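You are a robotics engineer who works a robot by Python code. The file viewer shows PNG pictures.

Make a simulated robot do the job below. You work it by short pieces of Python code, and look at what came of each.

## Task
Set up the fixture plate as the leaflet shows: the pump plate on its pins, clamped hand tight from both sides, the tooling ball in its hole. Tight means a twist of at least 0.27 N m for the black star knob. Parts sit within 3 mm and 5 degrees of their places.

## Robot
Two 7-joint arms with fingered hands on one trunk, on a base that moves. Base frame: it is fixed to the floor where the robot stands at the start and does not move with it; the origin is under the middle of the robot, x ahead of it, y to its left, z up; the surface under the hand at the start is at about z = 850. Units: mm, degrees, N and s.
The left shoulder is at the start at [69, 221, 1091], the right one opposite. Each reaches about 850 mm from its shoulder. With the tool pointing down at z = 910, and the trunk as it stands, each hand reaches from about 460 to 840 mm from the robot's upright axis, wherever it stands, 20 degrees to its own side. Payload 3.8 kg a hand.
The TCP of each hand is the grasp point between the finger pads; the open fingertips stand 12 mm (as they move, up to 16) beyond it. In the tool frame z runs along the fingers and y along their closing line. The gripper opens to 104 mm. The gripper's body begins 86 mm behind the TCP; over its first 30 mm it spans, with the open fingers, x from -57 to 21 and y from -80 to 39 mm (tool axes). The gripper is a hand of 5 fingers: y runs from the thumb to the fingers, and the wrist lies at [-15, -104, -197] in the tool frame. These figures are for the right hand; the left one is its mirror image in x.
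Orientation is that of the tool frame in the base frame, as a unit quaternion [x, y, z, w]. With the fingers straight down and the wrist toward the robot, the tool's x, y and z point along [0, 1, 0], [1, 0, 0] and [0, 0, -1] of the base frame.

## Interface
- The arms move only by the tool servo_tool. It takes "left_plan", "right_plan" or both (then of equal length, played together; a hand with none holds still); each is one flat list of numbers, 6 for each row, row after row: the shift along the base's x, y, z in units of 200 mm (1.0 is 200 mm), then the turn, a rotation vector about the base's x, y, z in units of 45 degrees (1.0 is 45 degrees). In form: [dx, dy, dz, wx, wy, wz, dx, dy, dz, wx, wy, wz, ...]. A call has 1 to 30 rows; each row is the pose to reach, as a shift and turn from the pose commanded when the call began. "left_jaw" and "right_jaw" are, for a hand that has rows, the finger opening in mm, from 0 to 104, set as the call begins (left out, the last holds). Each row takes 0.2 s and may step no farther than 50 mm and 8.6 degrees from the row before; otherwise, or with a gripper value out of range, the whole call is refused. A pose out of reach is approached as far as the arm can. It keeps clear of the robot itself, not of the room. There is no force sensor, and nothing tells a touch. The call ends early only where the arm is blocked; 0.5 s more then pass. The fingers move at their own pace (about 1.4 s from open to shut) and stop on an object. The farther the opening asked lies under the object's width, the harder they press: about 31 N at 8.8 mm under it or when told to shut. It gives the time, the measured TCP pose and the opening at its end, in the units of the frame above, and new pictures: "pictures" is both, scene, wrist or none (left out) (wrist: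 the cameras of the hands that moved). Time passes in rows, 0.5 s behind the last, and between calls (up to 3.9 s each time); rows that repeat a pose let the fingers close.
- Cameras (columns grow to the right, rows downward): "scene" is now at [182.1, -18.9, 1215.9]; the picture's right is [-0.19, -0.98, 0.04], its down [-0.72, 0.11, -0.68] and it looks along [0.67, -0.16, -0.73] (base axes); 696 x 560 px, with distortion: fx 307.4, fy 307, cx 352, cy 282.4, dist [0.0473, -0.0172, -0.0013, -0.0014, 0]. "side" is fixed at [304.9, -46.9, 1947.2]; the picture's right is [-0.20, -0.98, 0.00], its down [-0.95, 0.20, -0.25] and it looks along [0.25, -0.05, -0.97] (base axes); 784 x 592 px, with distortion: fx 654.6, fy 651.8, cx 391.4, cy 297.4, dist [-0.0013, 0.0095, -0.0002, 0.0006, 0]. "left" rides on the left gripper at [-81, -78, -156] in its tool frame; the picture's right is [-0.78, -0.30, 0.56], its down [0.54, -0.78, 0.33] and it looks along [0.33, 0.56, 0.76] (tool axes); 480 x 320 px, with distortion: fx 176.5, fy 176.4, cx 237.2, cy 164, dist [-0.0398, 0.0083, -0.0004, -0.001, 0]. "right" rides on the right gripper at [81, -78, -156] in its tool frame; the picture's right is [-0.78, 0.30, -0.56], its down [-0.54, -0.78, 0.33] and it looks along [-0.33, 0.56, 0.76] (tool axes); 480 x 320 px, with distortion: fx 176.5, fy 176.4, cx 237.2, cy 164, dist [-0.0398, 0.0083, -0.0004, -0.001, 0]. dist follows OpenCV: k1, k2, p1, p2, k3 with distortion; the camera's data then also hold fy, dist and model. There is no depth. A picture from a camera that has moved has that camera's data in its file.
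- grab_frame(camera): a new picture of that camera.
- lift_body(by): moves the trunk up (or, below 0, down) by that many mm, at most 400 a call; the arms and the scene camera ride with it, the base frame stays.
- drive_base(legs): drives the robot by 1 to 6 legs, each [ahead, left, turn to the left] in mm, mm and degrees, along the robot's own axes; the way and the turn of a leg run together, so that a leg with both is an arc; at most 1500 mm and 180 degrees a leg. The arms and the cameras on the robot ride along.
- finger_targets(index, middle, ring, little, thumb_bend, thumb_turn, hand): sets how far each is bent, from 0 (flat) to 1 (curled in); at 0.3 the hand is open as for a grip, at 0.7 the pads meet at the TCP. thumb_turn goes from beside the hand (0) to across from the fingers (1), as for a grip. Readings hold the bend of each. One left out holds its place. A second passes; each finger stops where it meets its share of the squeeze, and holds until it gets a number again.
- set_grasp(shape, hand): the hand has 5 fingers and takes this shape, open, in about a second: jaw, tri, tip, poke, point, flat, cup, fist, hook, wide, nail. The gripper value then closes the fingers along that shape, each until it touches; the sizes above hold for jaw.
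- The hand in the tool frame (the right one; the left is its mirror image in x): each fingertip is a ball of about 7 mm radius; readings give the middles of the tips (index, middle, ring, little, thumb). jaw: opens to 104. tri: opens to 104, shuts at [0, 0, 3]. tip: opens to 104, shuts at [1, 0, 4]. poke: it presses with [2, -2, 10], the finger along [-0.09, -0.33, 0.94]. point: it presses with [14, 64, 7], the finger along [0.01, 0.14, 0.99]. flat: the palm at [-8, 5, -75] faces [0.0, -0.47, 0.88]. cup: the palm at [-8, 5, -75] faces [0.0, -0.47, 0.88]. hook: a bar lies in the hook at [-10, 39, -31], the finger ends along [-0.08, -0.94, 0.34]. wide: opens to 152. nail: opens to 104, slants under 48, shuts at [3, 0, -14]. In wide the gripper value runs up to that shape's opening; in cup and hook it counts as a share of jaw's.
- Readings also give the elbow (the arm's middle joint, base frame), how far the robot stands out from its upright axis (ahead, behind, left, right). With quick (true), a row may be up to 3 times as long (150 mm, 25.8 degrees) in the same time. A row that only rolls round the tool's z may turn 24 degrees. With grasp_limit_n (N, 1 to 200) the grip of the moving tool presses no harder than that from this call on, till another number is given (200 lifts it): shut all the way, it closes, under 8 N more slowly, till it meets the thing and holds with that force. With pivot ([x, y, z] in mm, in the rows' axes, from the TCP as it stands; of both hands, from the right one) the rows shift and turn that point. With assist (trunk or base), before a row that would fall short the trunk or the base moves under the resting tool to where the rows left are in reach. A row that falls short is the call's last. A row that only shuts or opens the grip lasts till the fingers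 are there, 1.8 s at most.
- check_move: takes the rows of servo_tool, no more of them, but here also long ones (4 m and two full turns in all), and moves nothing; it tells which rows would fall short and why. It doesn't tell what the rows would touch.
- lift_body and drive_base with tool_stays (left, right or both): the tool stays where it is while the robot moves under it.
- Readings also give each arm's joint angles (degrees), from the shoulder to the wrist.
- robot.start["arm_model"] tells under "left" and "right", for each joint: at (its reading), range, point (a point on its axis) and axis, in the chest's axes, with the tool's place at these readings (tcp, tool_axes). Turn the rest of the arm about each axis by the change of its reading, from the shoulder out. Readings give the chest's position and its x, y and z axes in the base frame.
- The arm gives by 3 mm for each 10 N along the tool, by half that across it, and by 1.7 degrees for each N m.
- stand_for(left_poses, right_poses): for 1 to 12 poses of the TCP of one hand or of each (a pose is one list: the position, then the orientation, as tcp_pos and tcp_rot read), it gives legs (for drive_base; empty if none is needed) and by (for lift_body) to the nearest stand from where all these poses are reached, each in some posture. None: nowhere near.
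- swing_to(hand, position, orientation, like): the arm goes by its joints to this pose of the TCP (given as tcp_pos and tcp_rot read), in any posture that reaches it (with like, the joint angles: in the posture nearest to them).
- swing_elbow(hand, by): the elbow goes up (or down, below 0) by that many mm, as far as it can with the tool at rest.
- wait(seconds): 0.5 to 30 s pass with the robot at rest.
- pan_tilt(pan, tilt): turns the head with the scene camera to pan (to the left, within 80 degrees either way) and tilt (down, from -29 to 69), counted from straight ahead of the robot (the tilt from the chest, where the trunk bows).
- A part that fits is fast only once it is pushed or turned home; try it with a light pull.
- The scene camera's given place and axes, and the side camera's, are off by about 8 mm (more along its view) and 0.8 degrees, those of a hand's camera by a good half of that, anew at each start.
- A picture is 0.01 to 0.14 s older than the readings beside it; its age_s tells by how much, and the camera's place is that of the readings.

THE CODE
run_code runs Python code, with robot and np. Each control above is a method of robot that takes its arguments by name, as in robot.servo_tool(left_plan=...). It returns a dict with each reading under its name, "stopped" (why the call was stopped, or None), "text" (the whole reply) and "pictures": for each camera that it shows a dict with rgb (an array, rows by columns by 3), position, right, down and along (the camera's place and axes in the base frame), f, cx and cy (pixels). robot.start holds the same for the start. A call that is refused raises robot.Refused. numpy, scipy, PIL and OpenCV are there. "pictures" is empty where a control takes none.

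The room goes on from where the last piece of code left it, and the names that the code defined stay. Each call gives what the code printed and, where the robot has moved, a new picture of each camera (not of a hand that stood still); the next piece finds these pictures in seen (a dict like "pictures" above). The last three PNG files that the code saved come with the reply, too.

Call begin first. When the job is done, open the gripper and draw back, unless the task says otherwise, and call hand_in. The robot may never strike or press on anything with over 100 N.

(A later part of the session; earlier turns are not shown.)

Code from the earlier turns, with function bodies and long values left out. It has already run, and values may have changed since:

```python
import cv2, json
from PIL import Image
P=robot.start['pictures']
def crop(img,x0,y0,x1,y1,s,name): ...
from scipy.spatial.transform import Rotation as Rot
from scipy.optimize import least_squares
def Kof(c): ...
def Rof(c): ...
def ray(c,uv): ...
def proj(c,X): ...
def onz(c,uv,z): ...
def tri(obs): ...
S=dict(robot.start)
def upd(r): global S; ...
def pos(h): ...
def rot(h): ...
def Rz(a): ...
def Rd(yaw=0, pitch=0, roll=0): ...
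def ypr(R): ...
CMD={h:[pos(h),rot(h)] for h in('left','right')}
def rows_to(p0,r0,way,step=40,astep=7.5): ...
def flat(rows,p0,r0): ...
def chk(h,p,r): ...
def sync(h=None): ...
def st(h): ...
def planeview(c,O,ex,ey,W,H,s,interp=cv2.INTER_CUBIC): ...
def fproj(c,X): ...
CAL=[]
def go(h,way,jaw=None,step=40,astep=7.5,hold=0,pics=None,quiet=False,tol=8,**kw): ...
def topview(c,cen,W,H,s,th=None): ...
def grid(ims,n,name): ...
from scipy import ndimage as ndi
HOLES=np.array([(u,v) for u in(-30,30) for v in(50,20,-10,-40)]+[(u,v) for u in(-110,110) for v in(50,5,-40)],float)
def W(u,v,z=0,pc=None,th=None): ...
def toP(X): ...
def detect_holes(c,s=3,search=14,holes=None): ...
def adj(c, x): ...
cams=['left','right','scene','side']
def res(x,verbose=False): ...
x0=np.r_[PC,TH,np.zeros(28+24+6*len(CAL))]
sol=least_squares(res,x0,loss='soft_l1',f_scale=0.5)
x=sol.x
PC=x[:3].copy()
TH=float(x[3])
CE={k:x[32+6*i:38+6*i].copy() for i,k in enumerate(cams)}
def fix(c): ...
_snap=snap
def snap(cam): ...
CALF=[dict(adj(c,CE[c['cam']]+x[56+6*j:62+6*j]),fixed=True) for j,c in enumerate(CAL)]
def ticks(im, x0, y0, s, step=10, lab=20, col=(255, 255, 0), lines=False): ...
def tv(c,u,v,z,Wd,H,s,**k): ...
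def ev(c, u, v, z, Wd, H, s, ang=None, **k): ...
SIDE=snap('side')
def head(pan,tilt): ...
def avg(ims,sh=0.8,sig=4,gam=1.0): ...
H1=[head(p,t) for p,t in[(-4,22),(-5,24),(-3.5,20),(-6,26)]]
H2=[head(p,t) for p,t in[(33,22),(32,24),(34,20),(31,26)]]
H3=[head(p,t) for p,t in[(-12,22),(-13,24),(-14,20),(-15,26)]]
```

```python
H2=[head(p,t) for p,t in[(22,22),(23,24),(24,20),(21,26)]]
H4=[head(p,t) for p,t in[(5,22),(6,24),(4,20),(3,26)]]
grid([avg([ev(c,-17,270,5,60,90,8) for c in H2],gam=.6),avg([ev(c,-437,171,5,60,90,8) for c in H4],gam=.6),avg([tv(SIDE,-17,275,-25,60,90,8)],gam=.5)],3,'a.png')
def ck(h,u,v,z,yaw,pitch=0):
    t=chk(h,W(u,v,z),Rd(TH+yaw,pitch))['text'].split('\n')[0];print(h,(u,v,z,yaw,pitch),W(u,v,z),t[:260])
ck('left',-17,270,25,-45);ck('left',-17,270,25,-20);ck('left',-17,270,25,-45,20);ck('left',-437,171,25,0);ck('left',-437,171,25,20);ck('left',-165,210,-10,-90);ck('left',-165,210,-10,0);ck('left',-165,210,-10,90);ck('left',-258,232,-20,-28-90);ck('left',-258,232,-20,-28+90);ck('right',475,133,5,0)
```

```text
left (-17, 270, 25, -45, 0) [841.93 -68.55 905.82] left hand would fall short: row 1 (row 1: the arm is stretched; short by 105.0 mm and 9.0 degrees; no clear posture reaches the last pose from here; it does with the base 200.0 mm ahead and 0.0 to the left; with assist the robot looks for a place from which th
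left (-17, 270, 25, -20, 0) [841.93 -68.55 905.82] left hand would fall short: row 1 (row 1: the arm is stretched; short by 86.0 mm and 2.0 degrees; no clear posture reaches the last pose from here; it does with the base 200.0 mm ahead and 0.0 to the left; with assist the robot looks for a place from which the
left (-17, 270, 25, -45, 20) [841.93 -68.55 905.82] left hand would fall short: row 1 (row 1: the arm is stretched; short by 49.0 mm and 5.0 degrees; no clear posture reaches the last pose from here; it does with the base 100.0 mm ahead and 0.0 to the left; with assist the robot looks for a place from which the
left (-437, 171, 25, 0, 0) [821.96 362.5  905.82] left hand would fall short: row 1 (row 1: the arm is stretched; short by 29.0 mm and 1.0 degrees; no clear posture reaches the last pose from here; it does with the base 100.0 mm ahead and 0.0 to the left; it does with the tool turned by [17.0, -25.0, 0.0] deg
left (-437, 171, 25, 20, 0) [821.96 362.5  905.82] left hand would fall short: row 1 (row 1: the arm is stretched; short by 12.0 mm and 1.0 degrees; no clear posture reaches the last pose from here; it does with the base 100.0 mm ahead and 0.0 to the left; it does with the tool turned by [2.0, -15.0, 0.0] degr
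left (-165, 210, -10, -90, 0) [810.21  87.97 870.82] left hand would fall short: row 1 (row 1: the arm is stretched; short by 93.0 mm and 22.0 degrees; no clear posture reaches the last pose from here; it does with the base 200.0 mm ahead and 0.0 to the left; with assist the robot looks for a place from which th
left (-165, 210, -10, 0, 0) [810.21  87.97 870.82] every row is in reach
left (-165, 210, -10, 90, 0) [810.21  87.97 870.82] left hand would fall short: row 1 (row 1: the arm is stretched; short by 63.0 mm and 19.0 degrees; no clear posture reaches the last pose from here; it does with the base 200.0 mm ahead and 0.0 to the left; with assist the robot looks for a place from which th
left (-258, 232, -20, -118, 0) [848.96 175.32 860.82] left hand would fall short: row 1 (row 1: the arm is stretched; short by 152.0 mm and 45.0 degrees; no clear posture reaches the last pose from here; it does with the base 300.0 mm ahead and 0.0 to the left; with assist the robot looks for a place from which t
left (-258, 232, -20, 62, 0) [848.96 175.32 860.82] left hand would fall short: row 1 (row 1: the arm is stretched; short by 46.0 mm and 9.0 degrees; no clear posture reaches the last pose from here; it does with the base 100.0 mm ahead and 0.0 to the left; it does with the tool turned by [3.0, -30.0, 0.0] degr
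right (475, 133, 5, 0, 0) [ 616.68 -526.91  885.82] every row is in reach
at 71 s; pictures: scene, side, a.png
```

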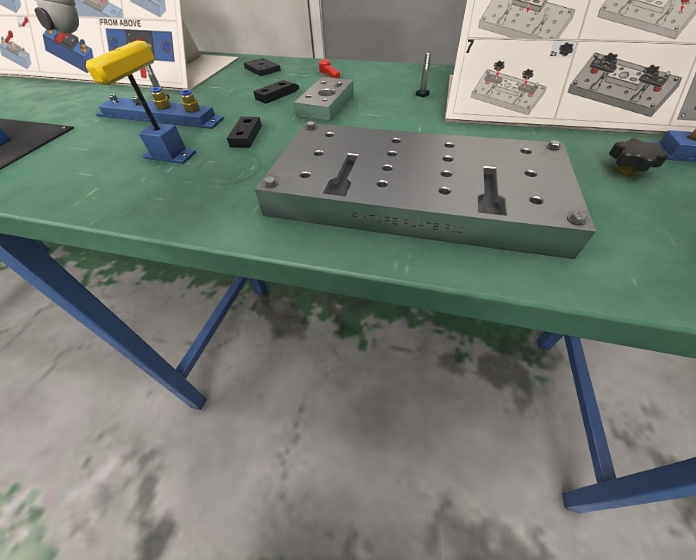

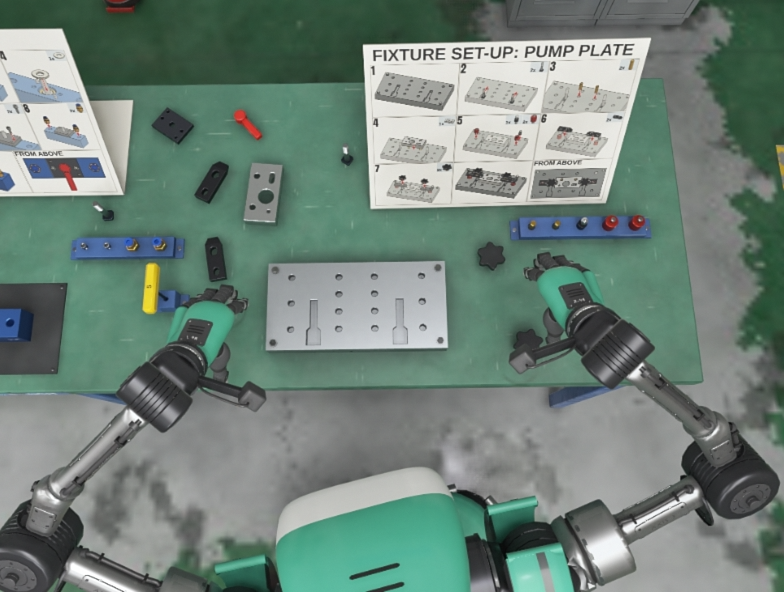

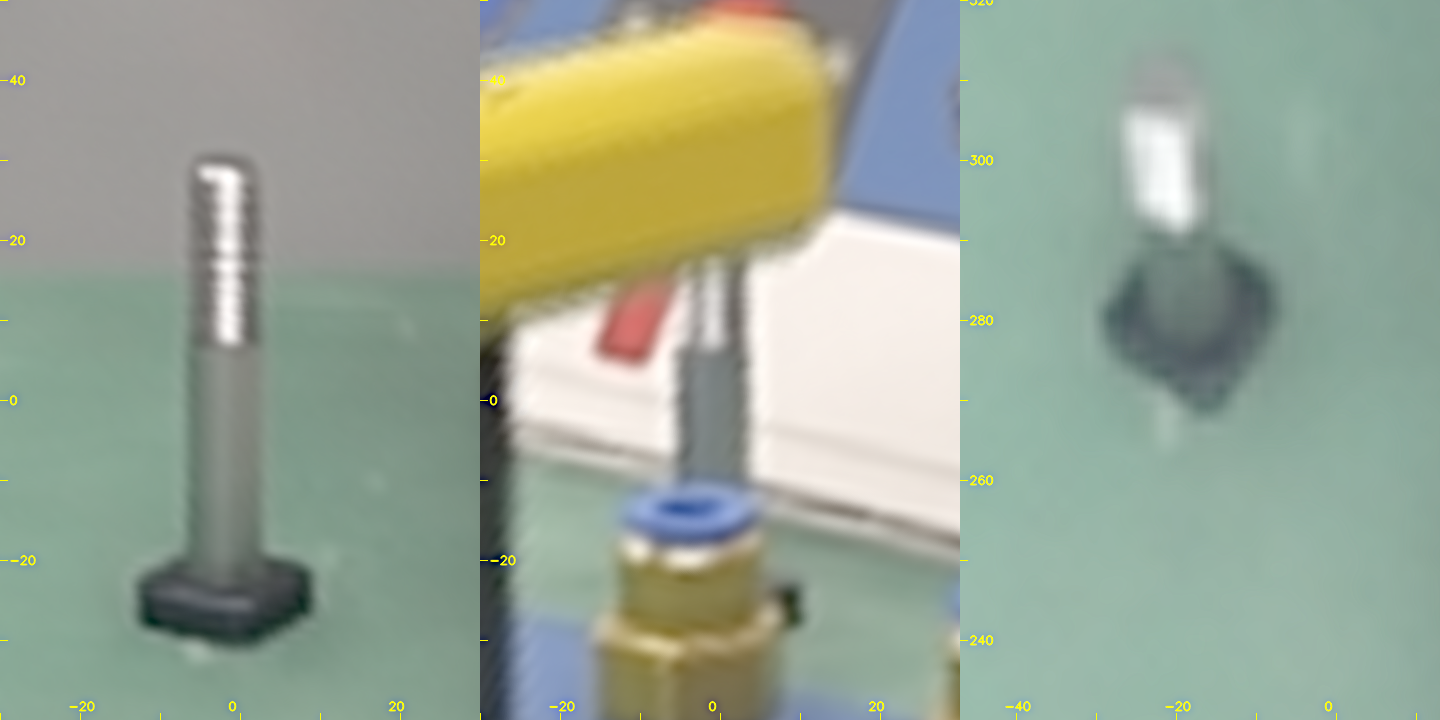

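```python
sync()
go('left',(W(-60,-40,110),Rd(TH-20)))
def tips(h): return np.array(S[h+'_fingertips'])
def jaw(h,v,lim=None,quiet=False):
    a={h+'_plan':[0.]*6,h+'_jaw':float(v)}
    if lim is not None: a['grasp_limit_n']=lim
    r=upd(robot.servo_tool(**a))
    if not quiet: print(S[h+'_shape'],v,'->',S[h+'_opening'],S[h+'_fingertips'],S[h+'_bend'],{k:r[k] for k in r if k not in robot.start and 'joints allow' not in k},r['stopped'])
    return r
upd(robot.pan_tilt(pan=0,tilt=0))
V=[]
for shp in['tri','tip','jaw','nail']:
    upd(robot.set_grasp(shape=shp,hand='left'))
    for v in(50,25,10):
        jaw('left',v)
    c=snap('scene');d=snap('left');p=toP(pos('left'))
    V.append((ev(c,p[0],p[1],p[2]+25,110,100,3.6),cv2.resize(d['rgb'][110:230,170:302],None,fx=3,fy=3,interpolation=cv2.INTER_CUBIC)))
grid([a for a,b in V]+[b for a,b in V],4,'a.png');print(st('left'))
```

```text
left [545.3  31.3 987.7] ypr [-30.25  -0.26   0.01] open 103.7 cmd-err [ 0.15  0.51 -3.12] [0.14 0.21 0.36] q [136.2, 36.9, -74.4, 102.6, 91.2, -84.9, 39.2]
tri 50 -> 49.4 [[-8.8, 32.3, 3.0], [7.7, 32.4, 4.3], [25.4, -7.1, -55.1], [36.0, -8.5, -60.1], [-0.2, -32.4, 2.8]] [0.51, 0.51, 0.95, 0.96, 0.5, 1.0] {} None
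tri 25 -> 22.2 [[-7.7, 19.6, 4.2], [8.9, 19.5, 4.0], [25.4, -7.1, -55.1], [36.2, -8.1, -61.7], [-0.5, -19.7, 2.4]] [0.6, 0.6, 0.95, 0.96, 0.62, 1.0] {} None
tri 10 -> 9.1 [[-9.3, 12.1, 3.3], [9.4, 12.8, 3.9], [25.2, -6.7, -56.3], [37.5, -7.7, -61.9], [0.2, -12.3, 3.4]] [0.67, 0.67, 0.95, 0.96, 0.67, 1.0] {} None
tip 50 -> 48.0 [[-0.4, 32.4, 4.5], [8.3, -4.5, -46.8], [24.5, -7.5, -54.9], [36.0, -8.0, -61.5], [0.4, -31.8, 2.6]] [0.51, 0.93, 0.95, 0.96, 0.53, 1.0] {} None
tip 25 -> 22.2 [[-0.3, 19.0, 3.4], [8.3, -4.5, -46.8], [24.5, -7.5, -54.9], [36.0, -8.0, -61.5], [-0.5, -19.8, 2.7]] [0.61, 0.93, 0.95, 0.96, 0.62, 1.0] {} None
tip 10 -> 11.6 [[-2.0, 6.6, 1.7], [8.4, -3.6, -49.8], [25.3, -7.3, -55.6], [37.2, -7.4, -64.3], [-0.6, -4.4, 0.2]] [0.71, 0.94, 0.96, 0.97, 0.66, 1.0] {} None
jaw 50 -> 49.0 [[-5.3, 31.7, 3.5], [11.0, 32.7, 4.3], [27.5, 33.2, 0.2], [42.0, 35.4, -12.3], [-0.6, -32.7, 2.4]] [0.51, 0.51, 0.5, 0.51, 0.52, 1.0] {} None
jaw 25 -> 23.5 [[-6.4, 19.1, 4.1], [10.9, 18.7, 4.1], [27.1, 19.5, 0.1], [43.6, 22.3, -12.2], [0.1, -19.0, 3.0]] [0.61, 0.6, 0.6, 0.6, 0.61, 1.0] {} None
jaw 10 -> 10.3 [[-5.8, 9.2, 3.5], [10.9, 10.3, 2.4], [26.8, 13.4, 0.1], [43.5, 15.1, -12.3], [-0.9, -3.7, 0.0]] [0.7, 0.69, 0.66, 0.66, 0.77, 1.0] {} None
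nail 50 -> 51.2 [[-0.8, 28.3, -11.5], [8.9, -3.4, -48.5], [24.9, -7.6, -56.9], [36.1, -8.3, -63.0], [0.0, -28.2, -13.7]] [0.62, 0.94, 0.96, 0.97, 0.39, 1.0] {} None
nail 25 -> 24.1 [[-2.6, 16.5, -13.5], [9.6, -3.1, -48.1], [24.7, -6.3, -55.9], [35.7, -7.9, -62.0], [-1.7, -18.9, -15.2]] [0.72, 0.94, 0.96, 0.97, 0.5, 1.0] {} None
nail 10 -> 9.8 [[-3.5, 10.3, -13.9], [9.6, -3.1, -48.1], [24.7, -6.3, -55.9], [35.7, -7.9, -62.0], [-2.7, -12.3, -16.5]] [0.75, 0.93, 0.96, 0.96, 0.5, 1.0] {} None
left [545.1  32.1 988.3] ypr [-30.25  -0.04   0.16] open 9.8 cmd-err [-0.05  1.31 -2.52] [ 0.16 -0.04  0.36] q [136.2, 37.1, -74.3, 102.7, 91.2, -84.8, 39.3]
at 94 s; pictures: scene, left, side, a.png
```

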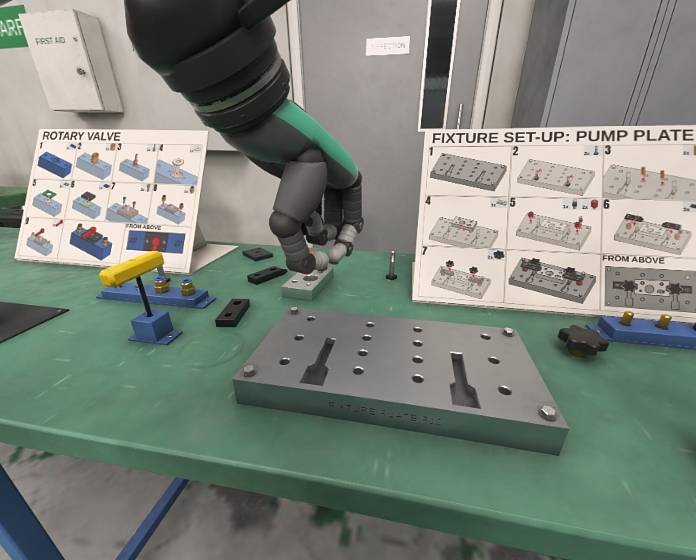

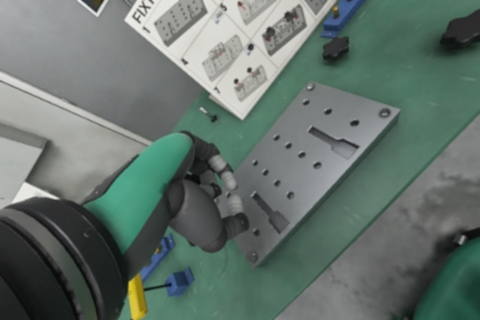

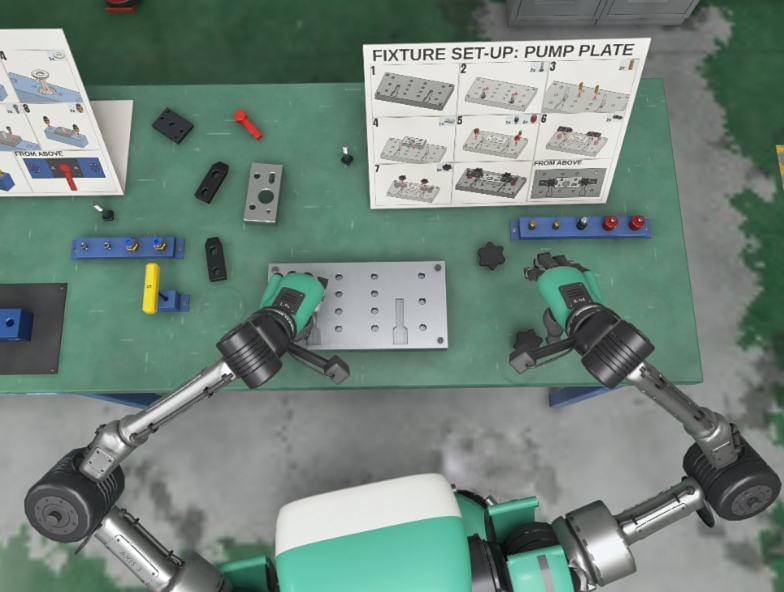

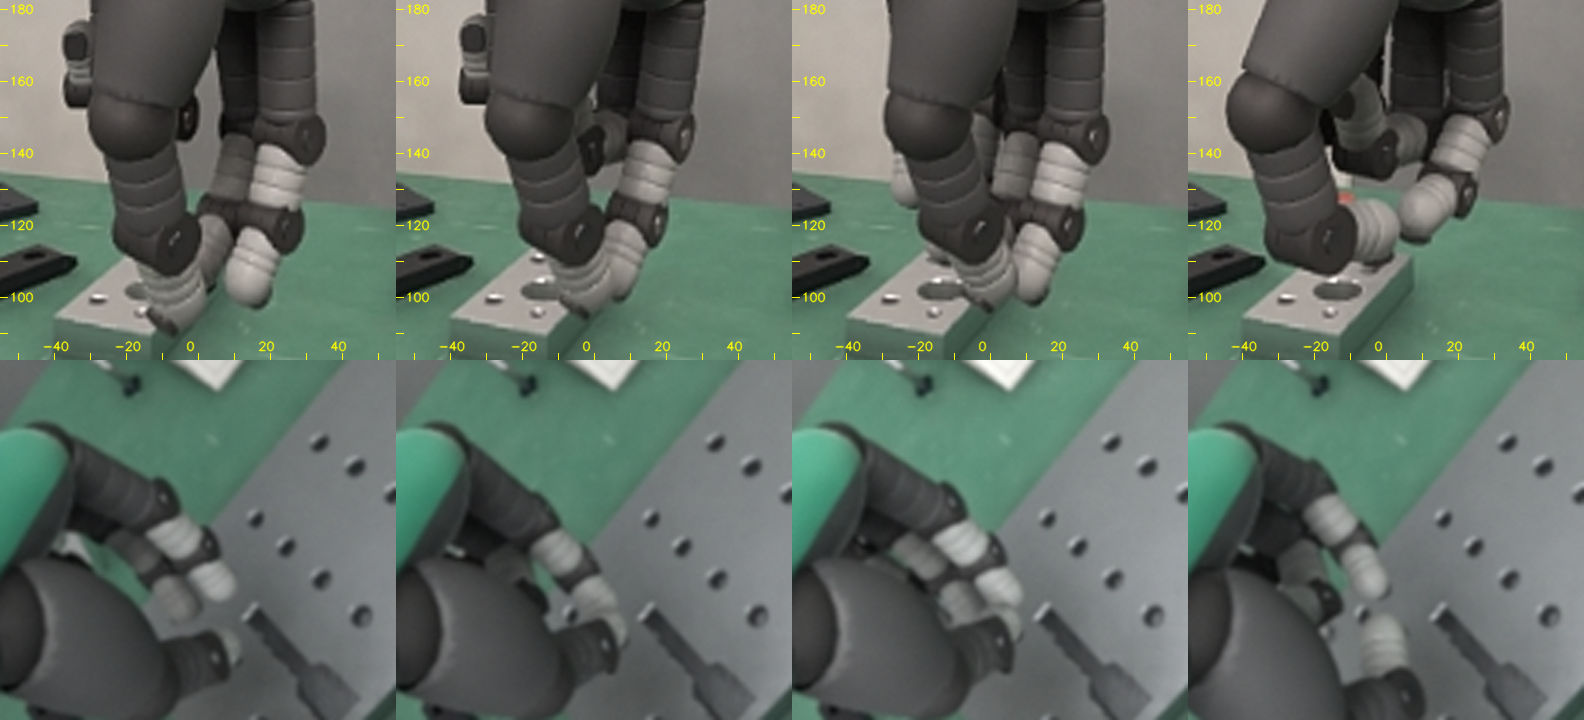

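```python
upd(robot.set_grasp(shape='tri',hand='left'));jaw('left',40)
def PS(u,v,z,yaw,pitch=0): return [float(a) for a in list(W(u,v,z))+list(Rd(TH+yaw,pitch).as_quat())]
def sf(**k):
    r=robot.stand_for(**k);print({a:b for a,b in r.items() if a not in('pictures','text')})
sf(left_poses=[PS(-19,280,15,-35),PS(-19,280,80,-35)])
sf(left_poses=[PS(-19,280,15,-35),PS(-19,280,80,-35),PS(72,-55,30,0),PS(72,-55,70,0),PS(-437,177,15,0),PS(-72,-55,30,0)])
sf(left_poses=[PS(-19,280,15,-35),PS(-19,280,80,-35),PS(72,-55,30,-90),PS(72,-55,70,-90),PS(-437,177,15,0),PS(-72,-55,30,-90)])
sf(left_poses=[PS(-165,210,-15,0),PS(0,5,15,-90),PS(-258,232,-20,62),PS(-258,232,-20,-28)])
print(S['stands out'])
```

```text
tri 40 -> 40.1 [[-8.9, 26.9, 3.7], [9.3, 27.1, 3.9], [24.5, -6.6, -54.3], [36.9, -8.1, -62.1], [0.2, -27.1, 3.2]] [0.55, 0.55, 0.95, 0.96, 0.54, 1.0] {} None
{'stopped': None, 'legs': [[225.0, -150.0, 0.0]], 'by': 100.0}
{'stopped': None, 'legs': [[300.0, 225.0, 0.0], [0.0, 0.0, -30.0]], 'by': 100.0}
{'stopped': None, 'legs': [[150.0, 0.0, 0.0], [0.0, 0.0, -30.0]], 'by': 0.0}
{'stopped': None, 'legs': [[225.0, 75.0, 0.0]], 'by': 0.0}
[609.0, 316.0, 445.0, 567.0]
at 97 s; pictures: scene, left, side
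```

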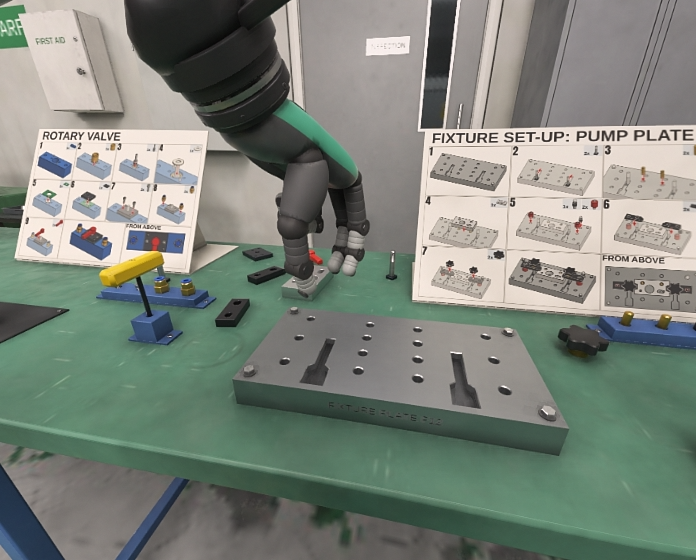

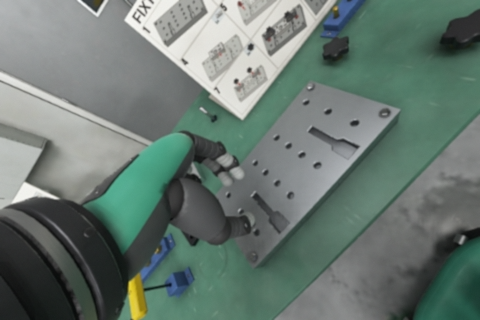

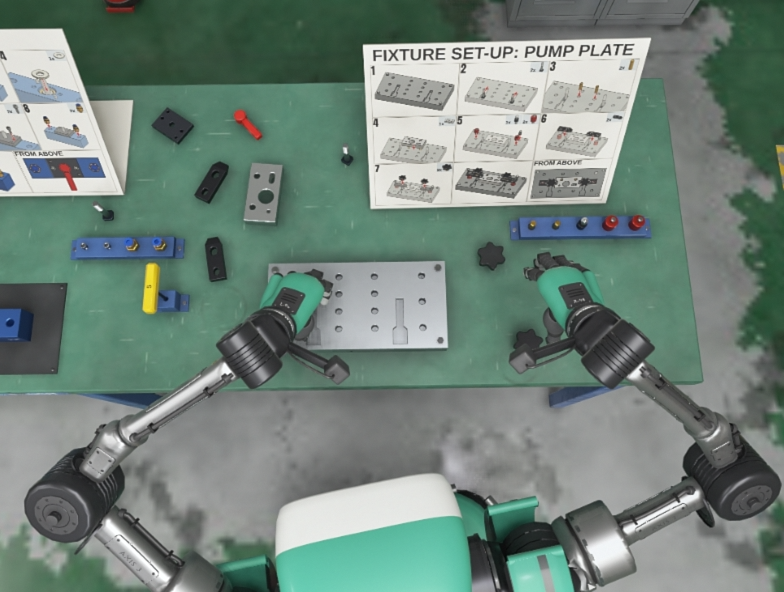

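```python
def reg(c,holes=None,pr=(.12,.12,.12,.6,.6,.6),search=6,verbose=True,zsee=None):
    # refine one picture's camera pose on the plate's holes
    holes=HOLES if holes is None else np.array(holes,float)
    h=detect_holes(c,search=search,holes=holes)
    if len(h)<4:
        if verbose: print('reg',c['cam'],'too few',len(h))
        return c
    idx=[a for a,b in h];uv=np.array([b for a,b in h]);X=W(holes[idx,0],holes[idx,1])
    f=lambda e:np.r_[(fproj(adj(c,e),X)-uv).ravel(),e/np.array(pr)*0.15]
    s=least_squares(f,np.zeros(6),loss='cauchy',f_scale=0.3);d=adj(c,s.x)
    if verbose: print('reg',c['cam'],len(h),'rms',np.median(np.abs(s.fun[:-6])).round(2),'plate seen off by',np.median(toP(onz(c,uv,PC[2]))[:,:2]-holes[idx],0),'cam shift',d['position']-c['position'])
    return d
r=upd(robot.drive_base(legs=[[80,0,0],[0,0,-20]]));print(r['stopped'],S['robot x, y, heading'],S['stands out']);sync()
c=reg(head(18,15),search=12);c=reg(snap('left'),search=12);c=reg(snap('side'))
print(st('left'),S['left_elbow'],S['right_elbow'])
ck('left',-19,280,15,-35);ck('left',-437,177,15,0);ck('left',72,-55,30,-90);ck('left',-72,-55,30,-90);ck('left',72,-55,30,0)
```

```text
None [79.2, 1.7, -20.2] [609.0, 384.0, 446.0, 567.0]
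reg scene 14 rms 0.05 plate seen off by [0.12 0.03] cam shift [0.4  0.01 0.05]
reg left 9 rms 0.12 plate seen off by [ 0.07 -1.25] cam shift [ 1.37  0.19 -0.88]
reg side 10 rms 0.07 plate seen off by [0.14 0.06] cam shift [ 0.02  0.04 -0.07]
left [ 603.6 -155.9  988. ] ypr [-50.23  -0.04  -0.11] open 40.2 cmd-err [ 0.1  0.1 -0.2] [0. 0. 0.] q [136.2, 37.1, -74.3, 102.7, 91.2, -84.8, 39.3] [538.4, 235.0, 1047.5] [95.6, -536.5, 1006.5]
left (-19, 280, 15, -35, 0) [852.13 -68.43 895.82] every row is in reach
left (-437, 177, 15, 0, 0) [827.86 361.39 895.82] every row is in reach
left (72, -55, 30, -90, 0) [506.1  -96.19 910.82] every row is in reach
left (-72, -55, 30, -90, 0) [532.61  45.35 910.82] every row is in reach
left (72, -55, 30, 0, 0) [506.1  -96.19 910.82] every row is in reach
at 100 s; pictures: scene, right, left, side
```

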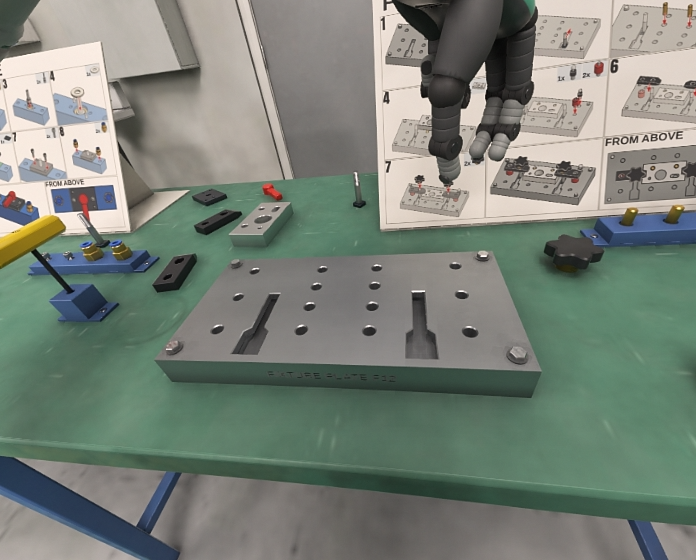

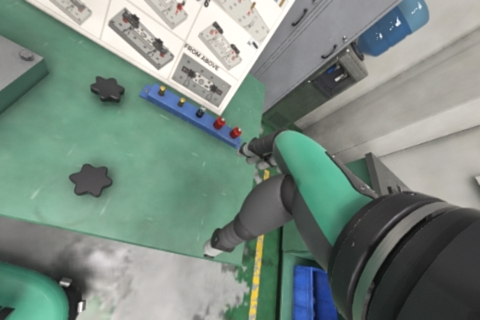

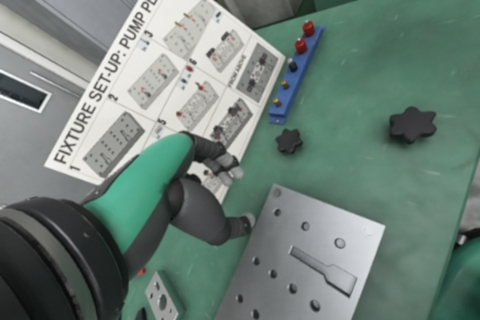

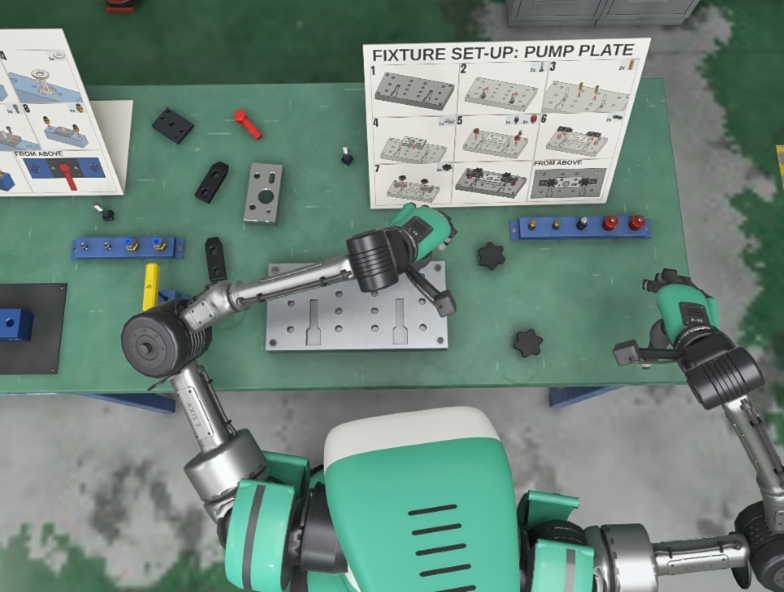

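```python
s0,d0=fix(P['scene']),fix(P['side'])
for a,b in[((104,180),(152,266)),((76,202),(149,310))]:
    X,e=tri([(s0,a),(d0,b)]);print(X,toP(X),e)
for a,b in[((93,14),(63,30))]:
    X,e=tri([(s0,a),(d0,b)]);print('left leaflet top right',X,toP(X),e)
print('leaflet corners',toP(onz(d0,(126,194),850)),toP(onz(d0,(370,208),850)),toP(tri([(s0,(335,25)),(d0,(363,45))])[0]))
ERR={'left':[],'right':[]}
def G(h,u,v,z,yaw=None,pitch=0,roll=0,**k):
    R=CMD[h][1] if yaw is None else Rd(TH+yaw,pitch,roll)
    k.setdefault('quiet',True)
    r=go(h,(W(u,v,z),R),**k);sp(h);return r
def sp(h):
    e=Rz(-TH).apply(pos(h)-CMD[h][0]);e=np.array([-e[1],e[0],e[2]])
    a=ypr(rot(h))-[TH,0,0];ea=a-(ypr(CMD[h][1])-[TH,0,0])
    print(h,'uvz',toP(pos(h)),'ypr',a,'err',e,ea,'open',S[h+'_opening'],'elbow',toP(S[h+'_elbow']).round(0),'q',np.round(S[h+'_joint angles']).astype(int))
G('left',-40,100,110,-35)
G('left',-60,200,80,-35)
B1=[snap('left')]
G('left',-45,255,70,-35)
B1.append(snap('left'))
B1.append(head(22,15))
```

```text
[683.1  270.14 951.7 ] [-320.66   51.53   70.88] [0.4, 0.32]
[609.99 278.91 959.76] [-315.81  -21.95   78.93] [1.6, 1.13]
left leaflet top right [1021.63  314.04 1100.94] [-426.14  376.18  220.12] [0.56, 0.59]
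leaflet corners [-417.37  220.83  -30.82] [ 23.33 186.7  -30.82] [ 23.02 335.38 231.61]
left uvz [-40.43  99.34 111.28] ypr [-35.23   0.04   0.11] err [-0.43 -0.66  1.28] [-0.23  0.04  0.11] open 40.2 elbow [-347. -130.  134.] q [132  58 -70 103  94 -87  23]
left uvz [-60.2  200.02  80.28] ypr [-35.23  -0.06   0.15] err [-0.2   0.02  0.28] [-0.23 -0.06  0.15] open 40.2 elbow [-315. -105.  123.] q [128  51 -74  83  91 -81   8]
left uvz [-45.94 255.29  71.38] ypr [-35.23   0.04   0.11] err [-0.94  0.29  1.38] [-0.23  0.04  0.11] open 40.2 elbow [-271.  -75.  127.] q [126  40 -74  66  88 -79   1]
at 106 s; pictures: scene, left, side
```

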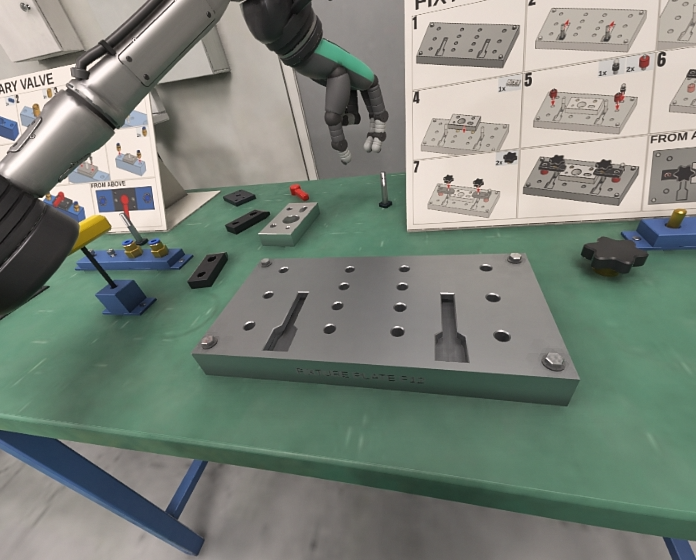

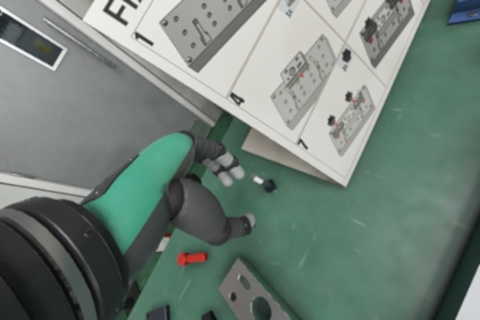

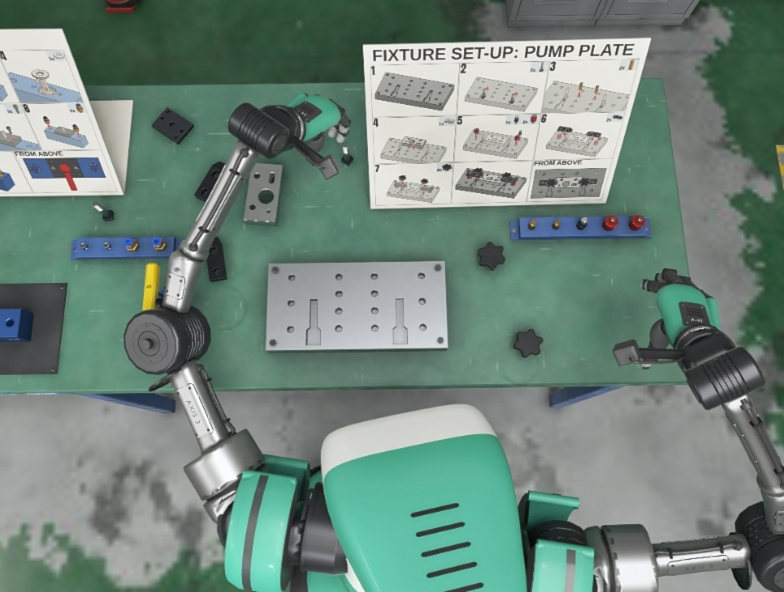

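```python
r=upd(robot.swing_elbow(hand='left',by=70));print(r['stopped']);sp('left')
B1.append(snap('left'))
cs=[B1[0],B1[1],B1[3],reg(B1[2]),snap('side')]
def gam(i,g=.6): return (255*(i/255.)**g).astype(np.uint8)
grid([gam(ev(c,-19,280,0,40,80,7)) for c in cs]+[gam(tv(c,-19,280,-25,40,40,7)) for c in cs],5,'a.png')
for c in cs: print(c['cam'],toP(c['position']))
```

```text
None
left uvz [-45.72 255.74  71.58] ypr [-35.23   0.04   0.11] err [-0.72  0.74  1.58] [-0.23  0.04  0.11] open 40.2 elbow [-272. -103.  190.] q [ 149   39 -113   66  115  -64   -2]
reg scene 14 rms 0.05 plate seen off by [0.12 0.2 ] cam shift [0.43 0.13 0.26]
left [-39.63  83.87 236.35]
left [-23.49 141.12 226.75]
left [-22.89 141.74 226.34]
scene [  56.48 -218.61  193.72]
side [  58.33 -262.8  1065.62]
at 107 s; pictures: scene, side, a.png
```

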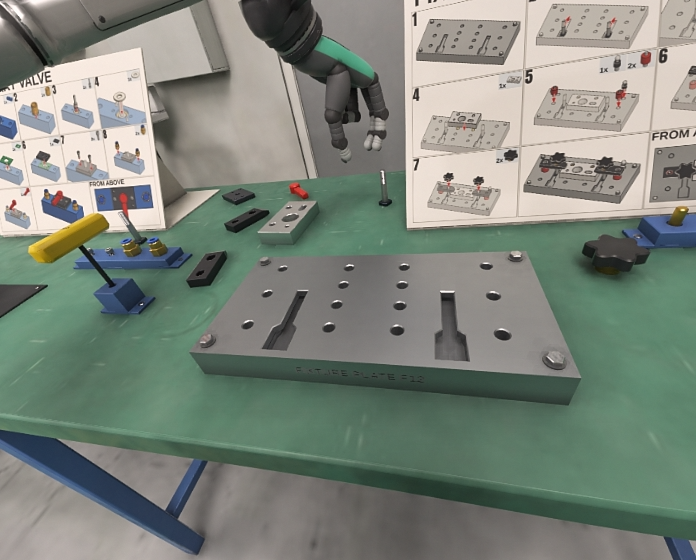

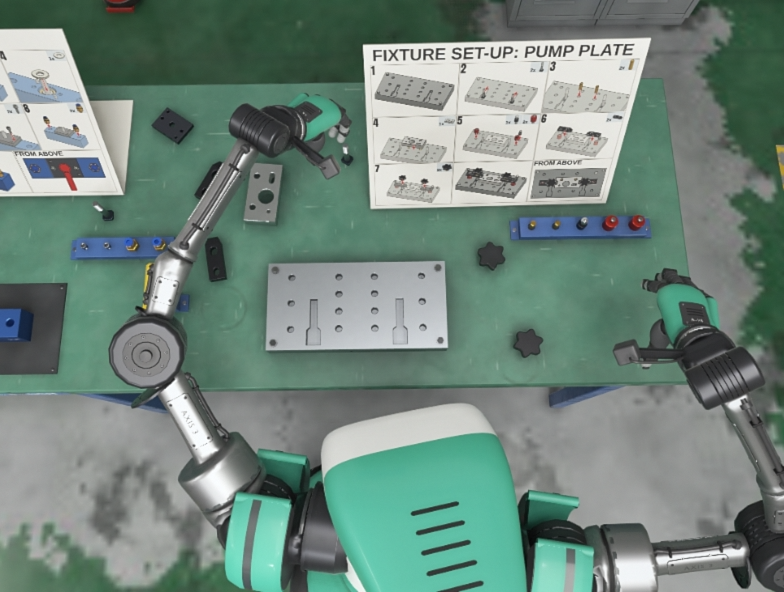

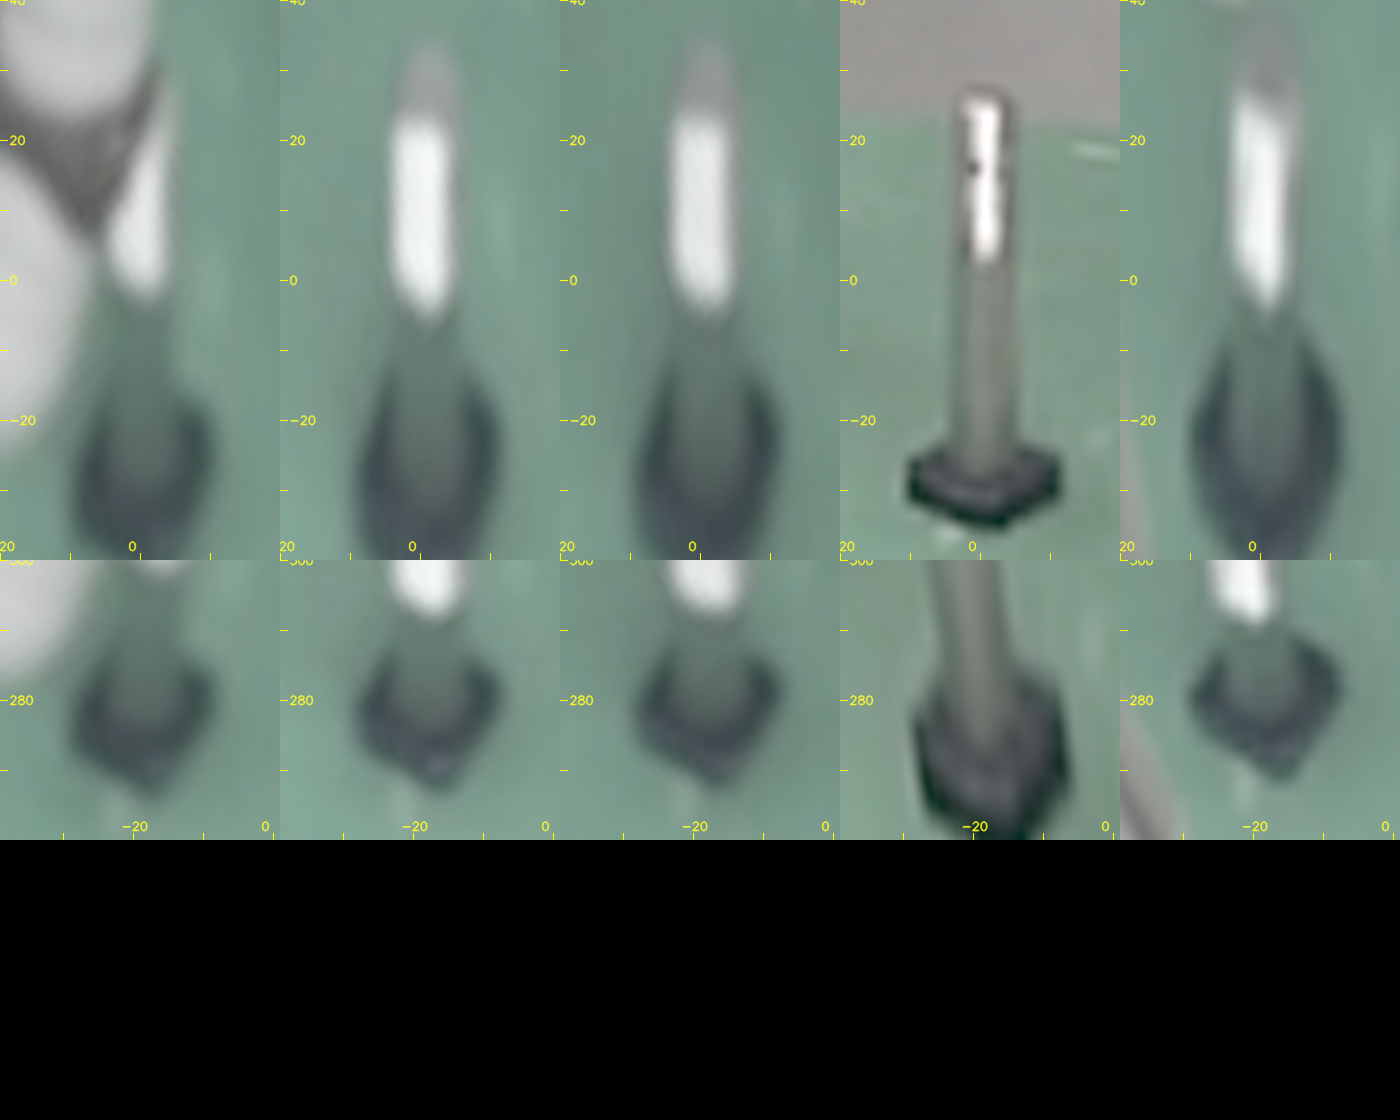

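```python
def hd(yaw): return np.array([-np.sin(np.radians(yaw)),np.cos(np.radians(yaw))])
def lf(yaw): return np.array([-np.cos(np.radians(yaw)),-np.sin(np.radians(yaw))])
def trim(h,e,ea=0):
    CMD[h]=[CMD[h][0]+Rz(TH).apply([e[1],-e[0],e[2]]),Rz(ea)*CMD[h][1]]
trim('left',[-0.6,0.1,1.1],-0.2)
p=np.array([-18.3,278.5])-1.7*hd(-34)
G('left',*p,60,-34,jaw=36)
G('left',*p,14,-34,step=15)
cs=[snap('left'),reg(snap('scene'))]
grid([gam(ev(c,-18.3,278.5,10,80,100,7),.8) for c in cs],2,'a.png');print(tips('left'))
```

```text
left uvz [-19.63 278.33  59.68] ypr [-33.74  -0.15  -0.06] err [-0.38  1.24 -0.32] [ 0.26 -0.15 -0.06] open 36.2 elbow [-237.  -85.  184.] q [ 145   33 -112   59  115  -63   -1]
left uvz [-17.9  276.72  14.38] ypr [-33.74  -0.15  -0.06] err [ 1.35 -0.37  0.38] [ 0.26 -0.15 -0.06] open 36.2 elbow [-250.  -84.  176.] q [ 143   36 -114   65  113  -57    1]
reg scene 14 rms 0.06 plate seen off by [0.01 0.07] cam shift [ 0.6  -0.02  0.36]
[[ -9.4  25.6   4.2]
 [  9.3  25.2   3.9]
 [ 24.5  -6.6 -54.3]
 [ 35.7  -8.3 -61.7]
 [ -0.8 -26.1   3. ]]
at 111 s; pictures: scene, left, side, a.png
```

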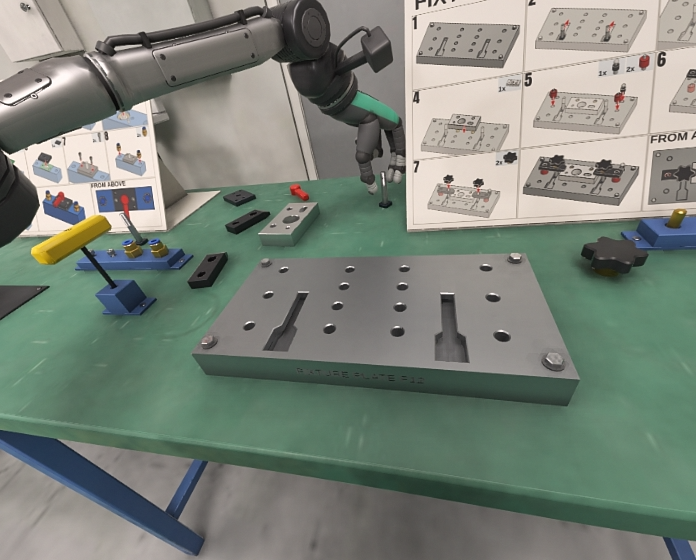

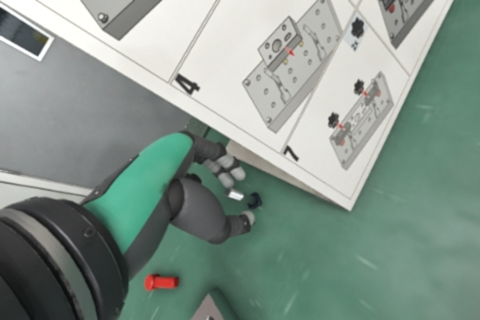

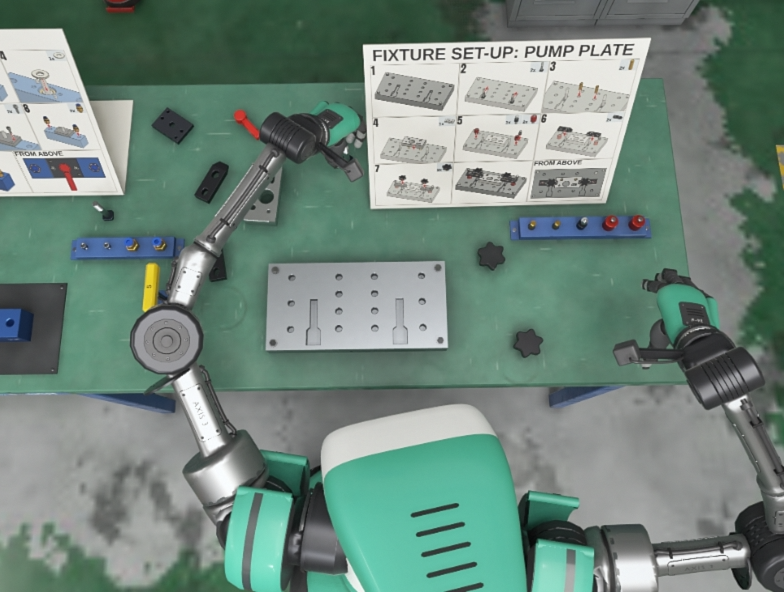

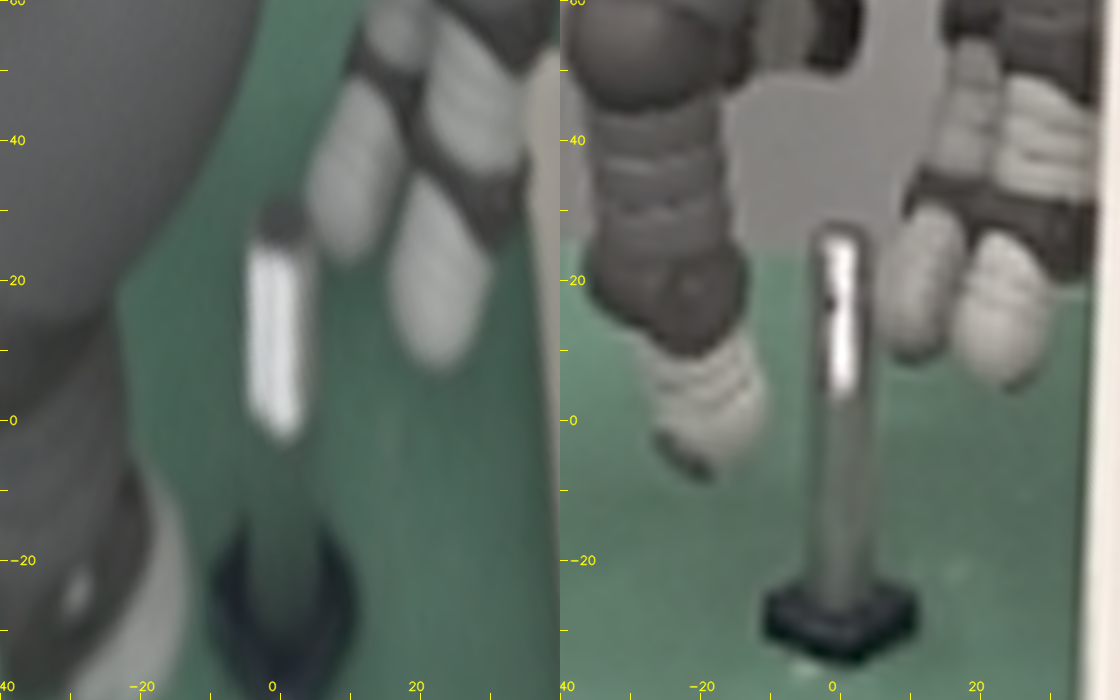

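```python
jaw('left',18)
jaw('left',0,lim=4)
cs=[snap('left'),snap('scene')]
jaw('left',0,lim=15)
cs+=[snap('left'),snap('scene')]
grid([gam(ev(c,-18.3,278.5,5,60,90,6),.8) for c in cs],4,'a.png');sp('left')
```

```text
tri 18 -> 17.2 [[-8.7, 13.9, 3.8], [8.4, 13.6, 3.5], [25.7, -7.0, -56.0], [36.1, -8.1, -62.8], [0.4, -14.3, 1.7]] [0.65, 0.65, 0.96, 0.97, 0.63, 1.0] {} None
tri 0 -> 0.3 [[-8.4, 1.6, 4.5], [8.1, 7.2, 4.1], [25.0, -7.1, -59.7], [36.4, -8.0, -64.7], [0.0, -11.0, 3.2]] [0.71, 0.69, 0.97, 0.98, 0.68, 1.0] {} None
tri 0 -> 0.1 [[-7.5, -0.6, 3.3], [9.5, 8.4, 5.0], [25.1, -5.9, -63.6], [37.0, -6.5, -68.4], [-1.0, -7.0, 2.9]] [0.72, 0.69, 1.0, 1.0, 0.69, 1.0] {} None
left uvz [-17.74 275.83  13.18] ypr [-33.74  -0.15  -0.06] err [ 1.51 -1.26 -0.82] [ 0.26 -0.15 -0.06] open 0.1 elbow [-254.  -85.  172.] q [ 142   36 -114   65  112  -57    1]
at 114 s; pictures: scene, left, side, a.png
```

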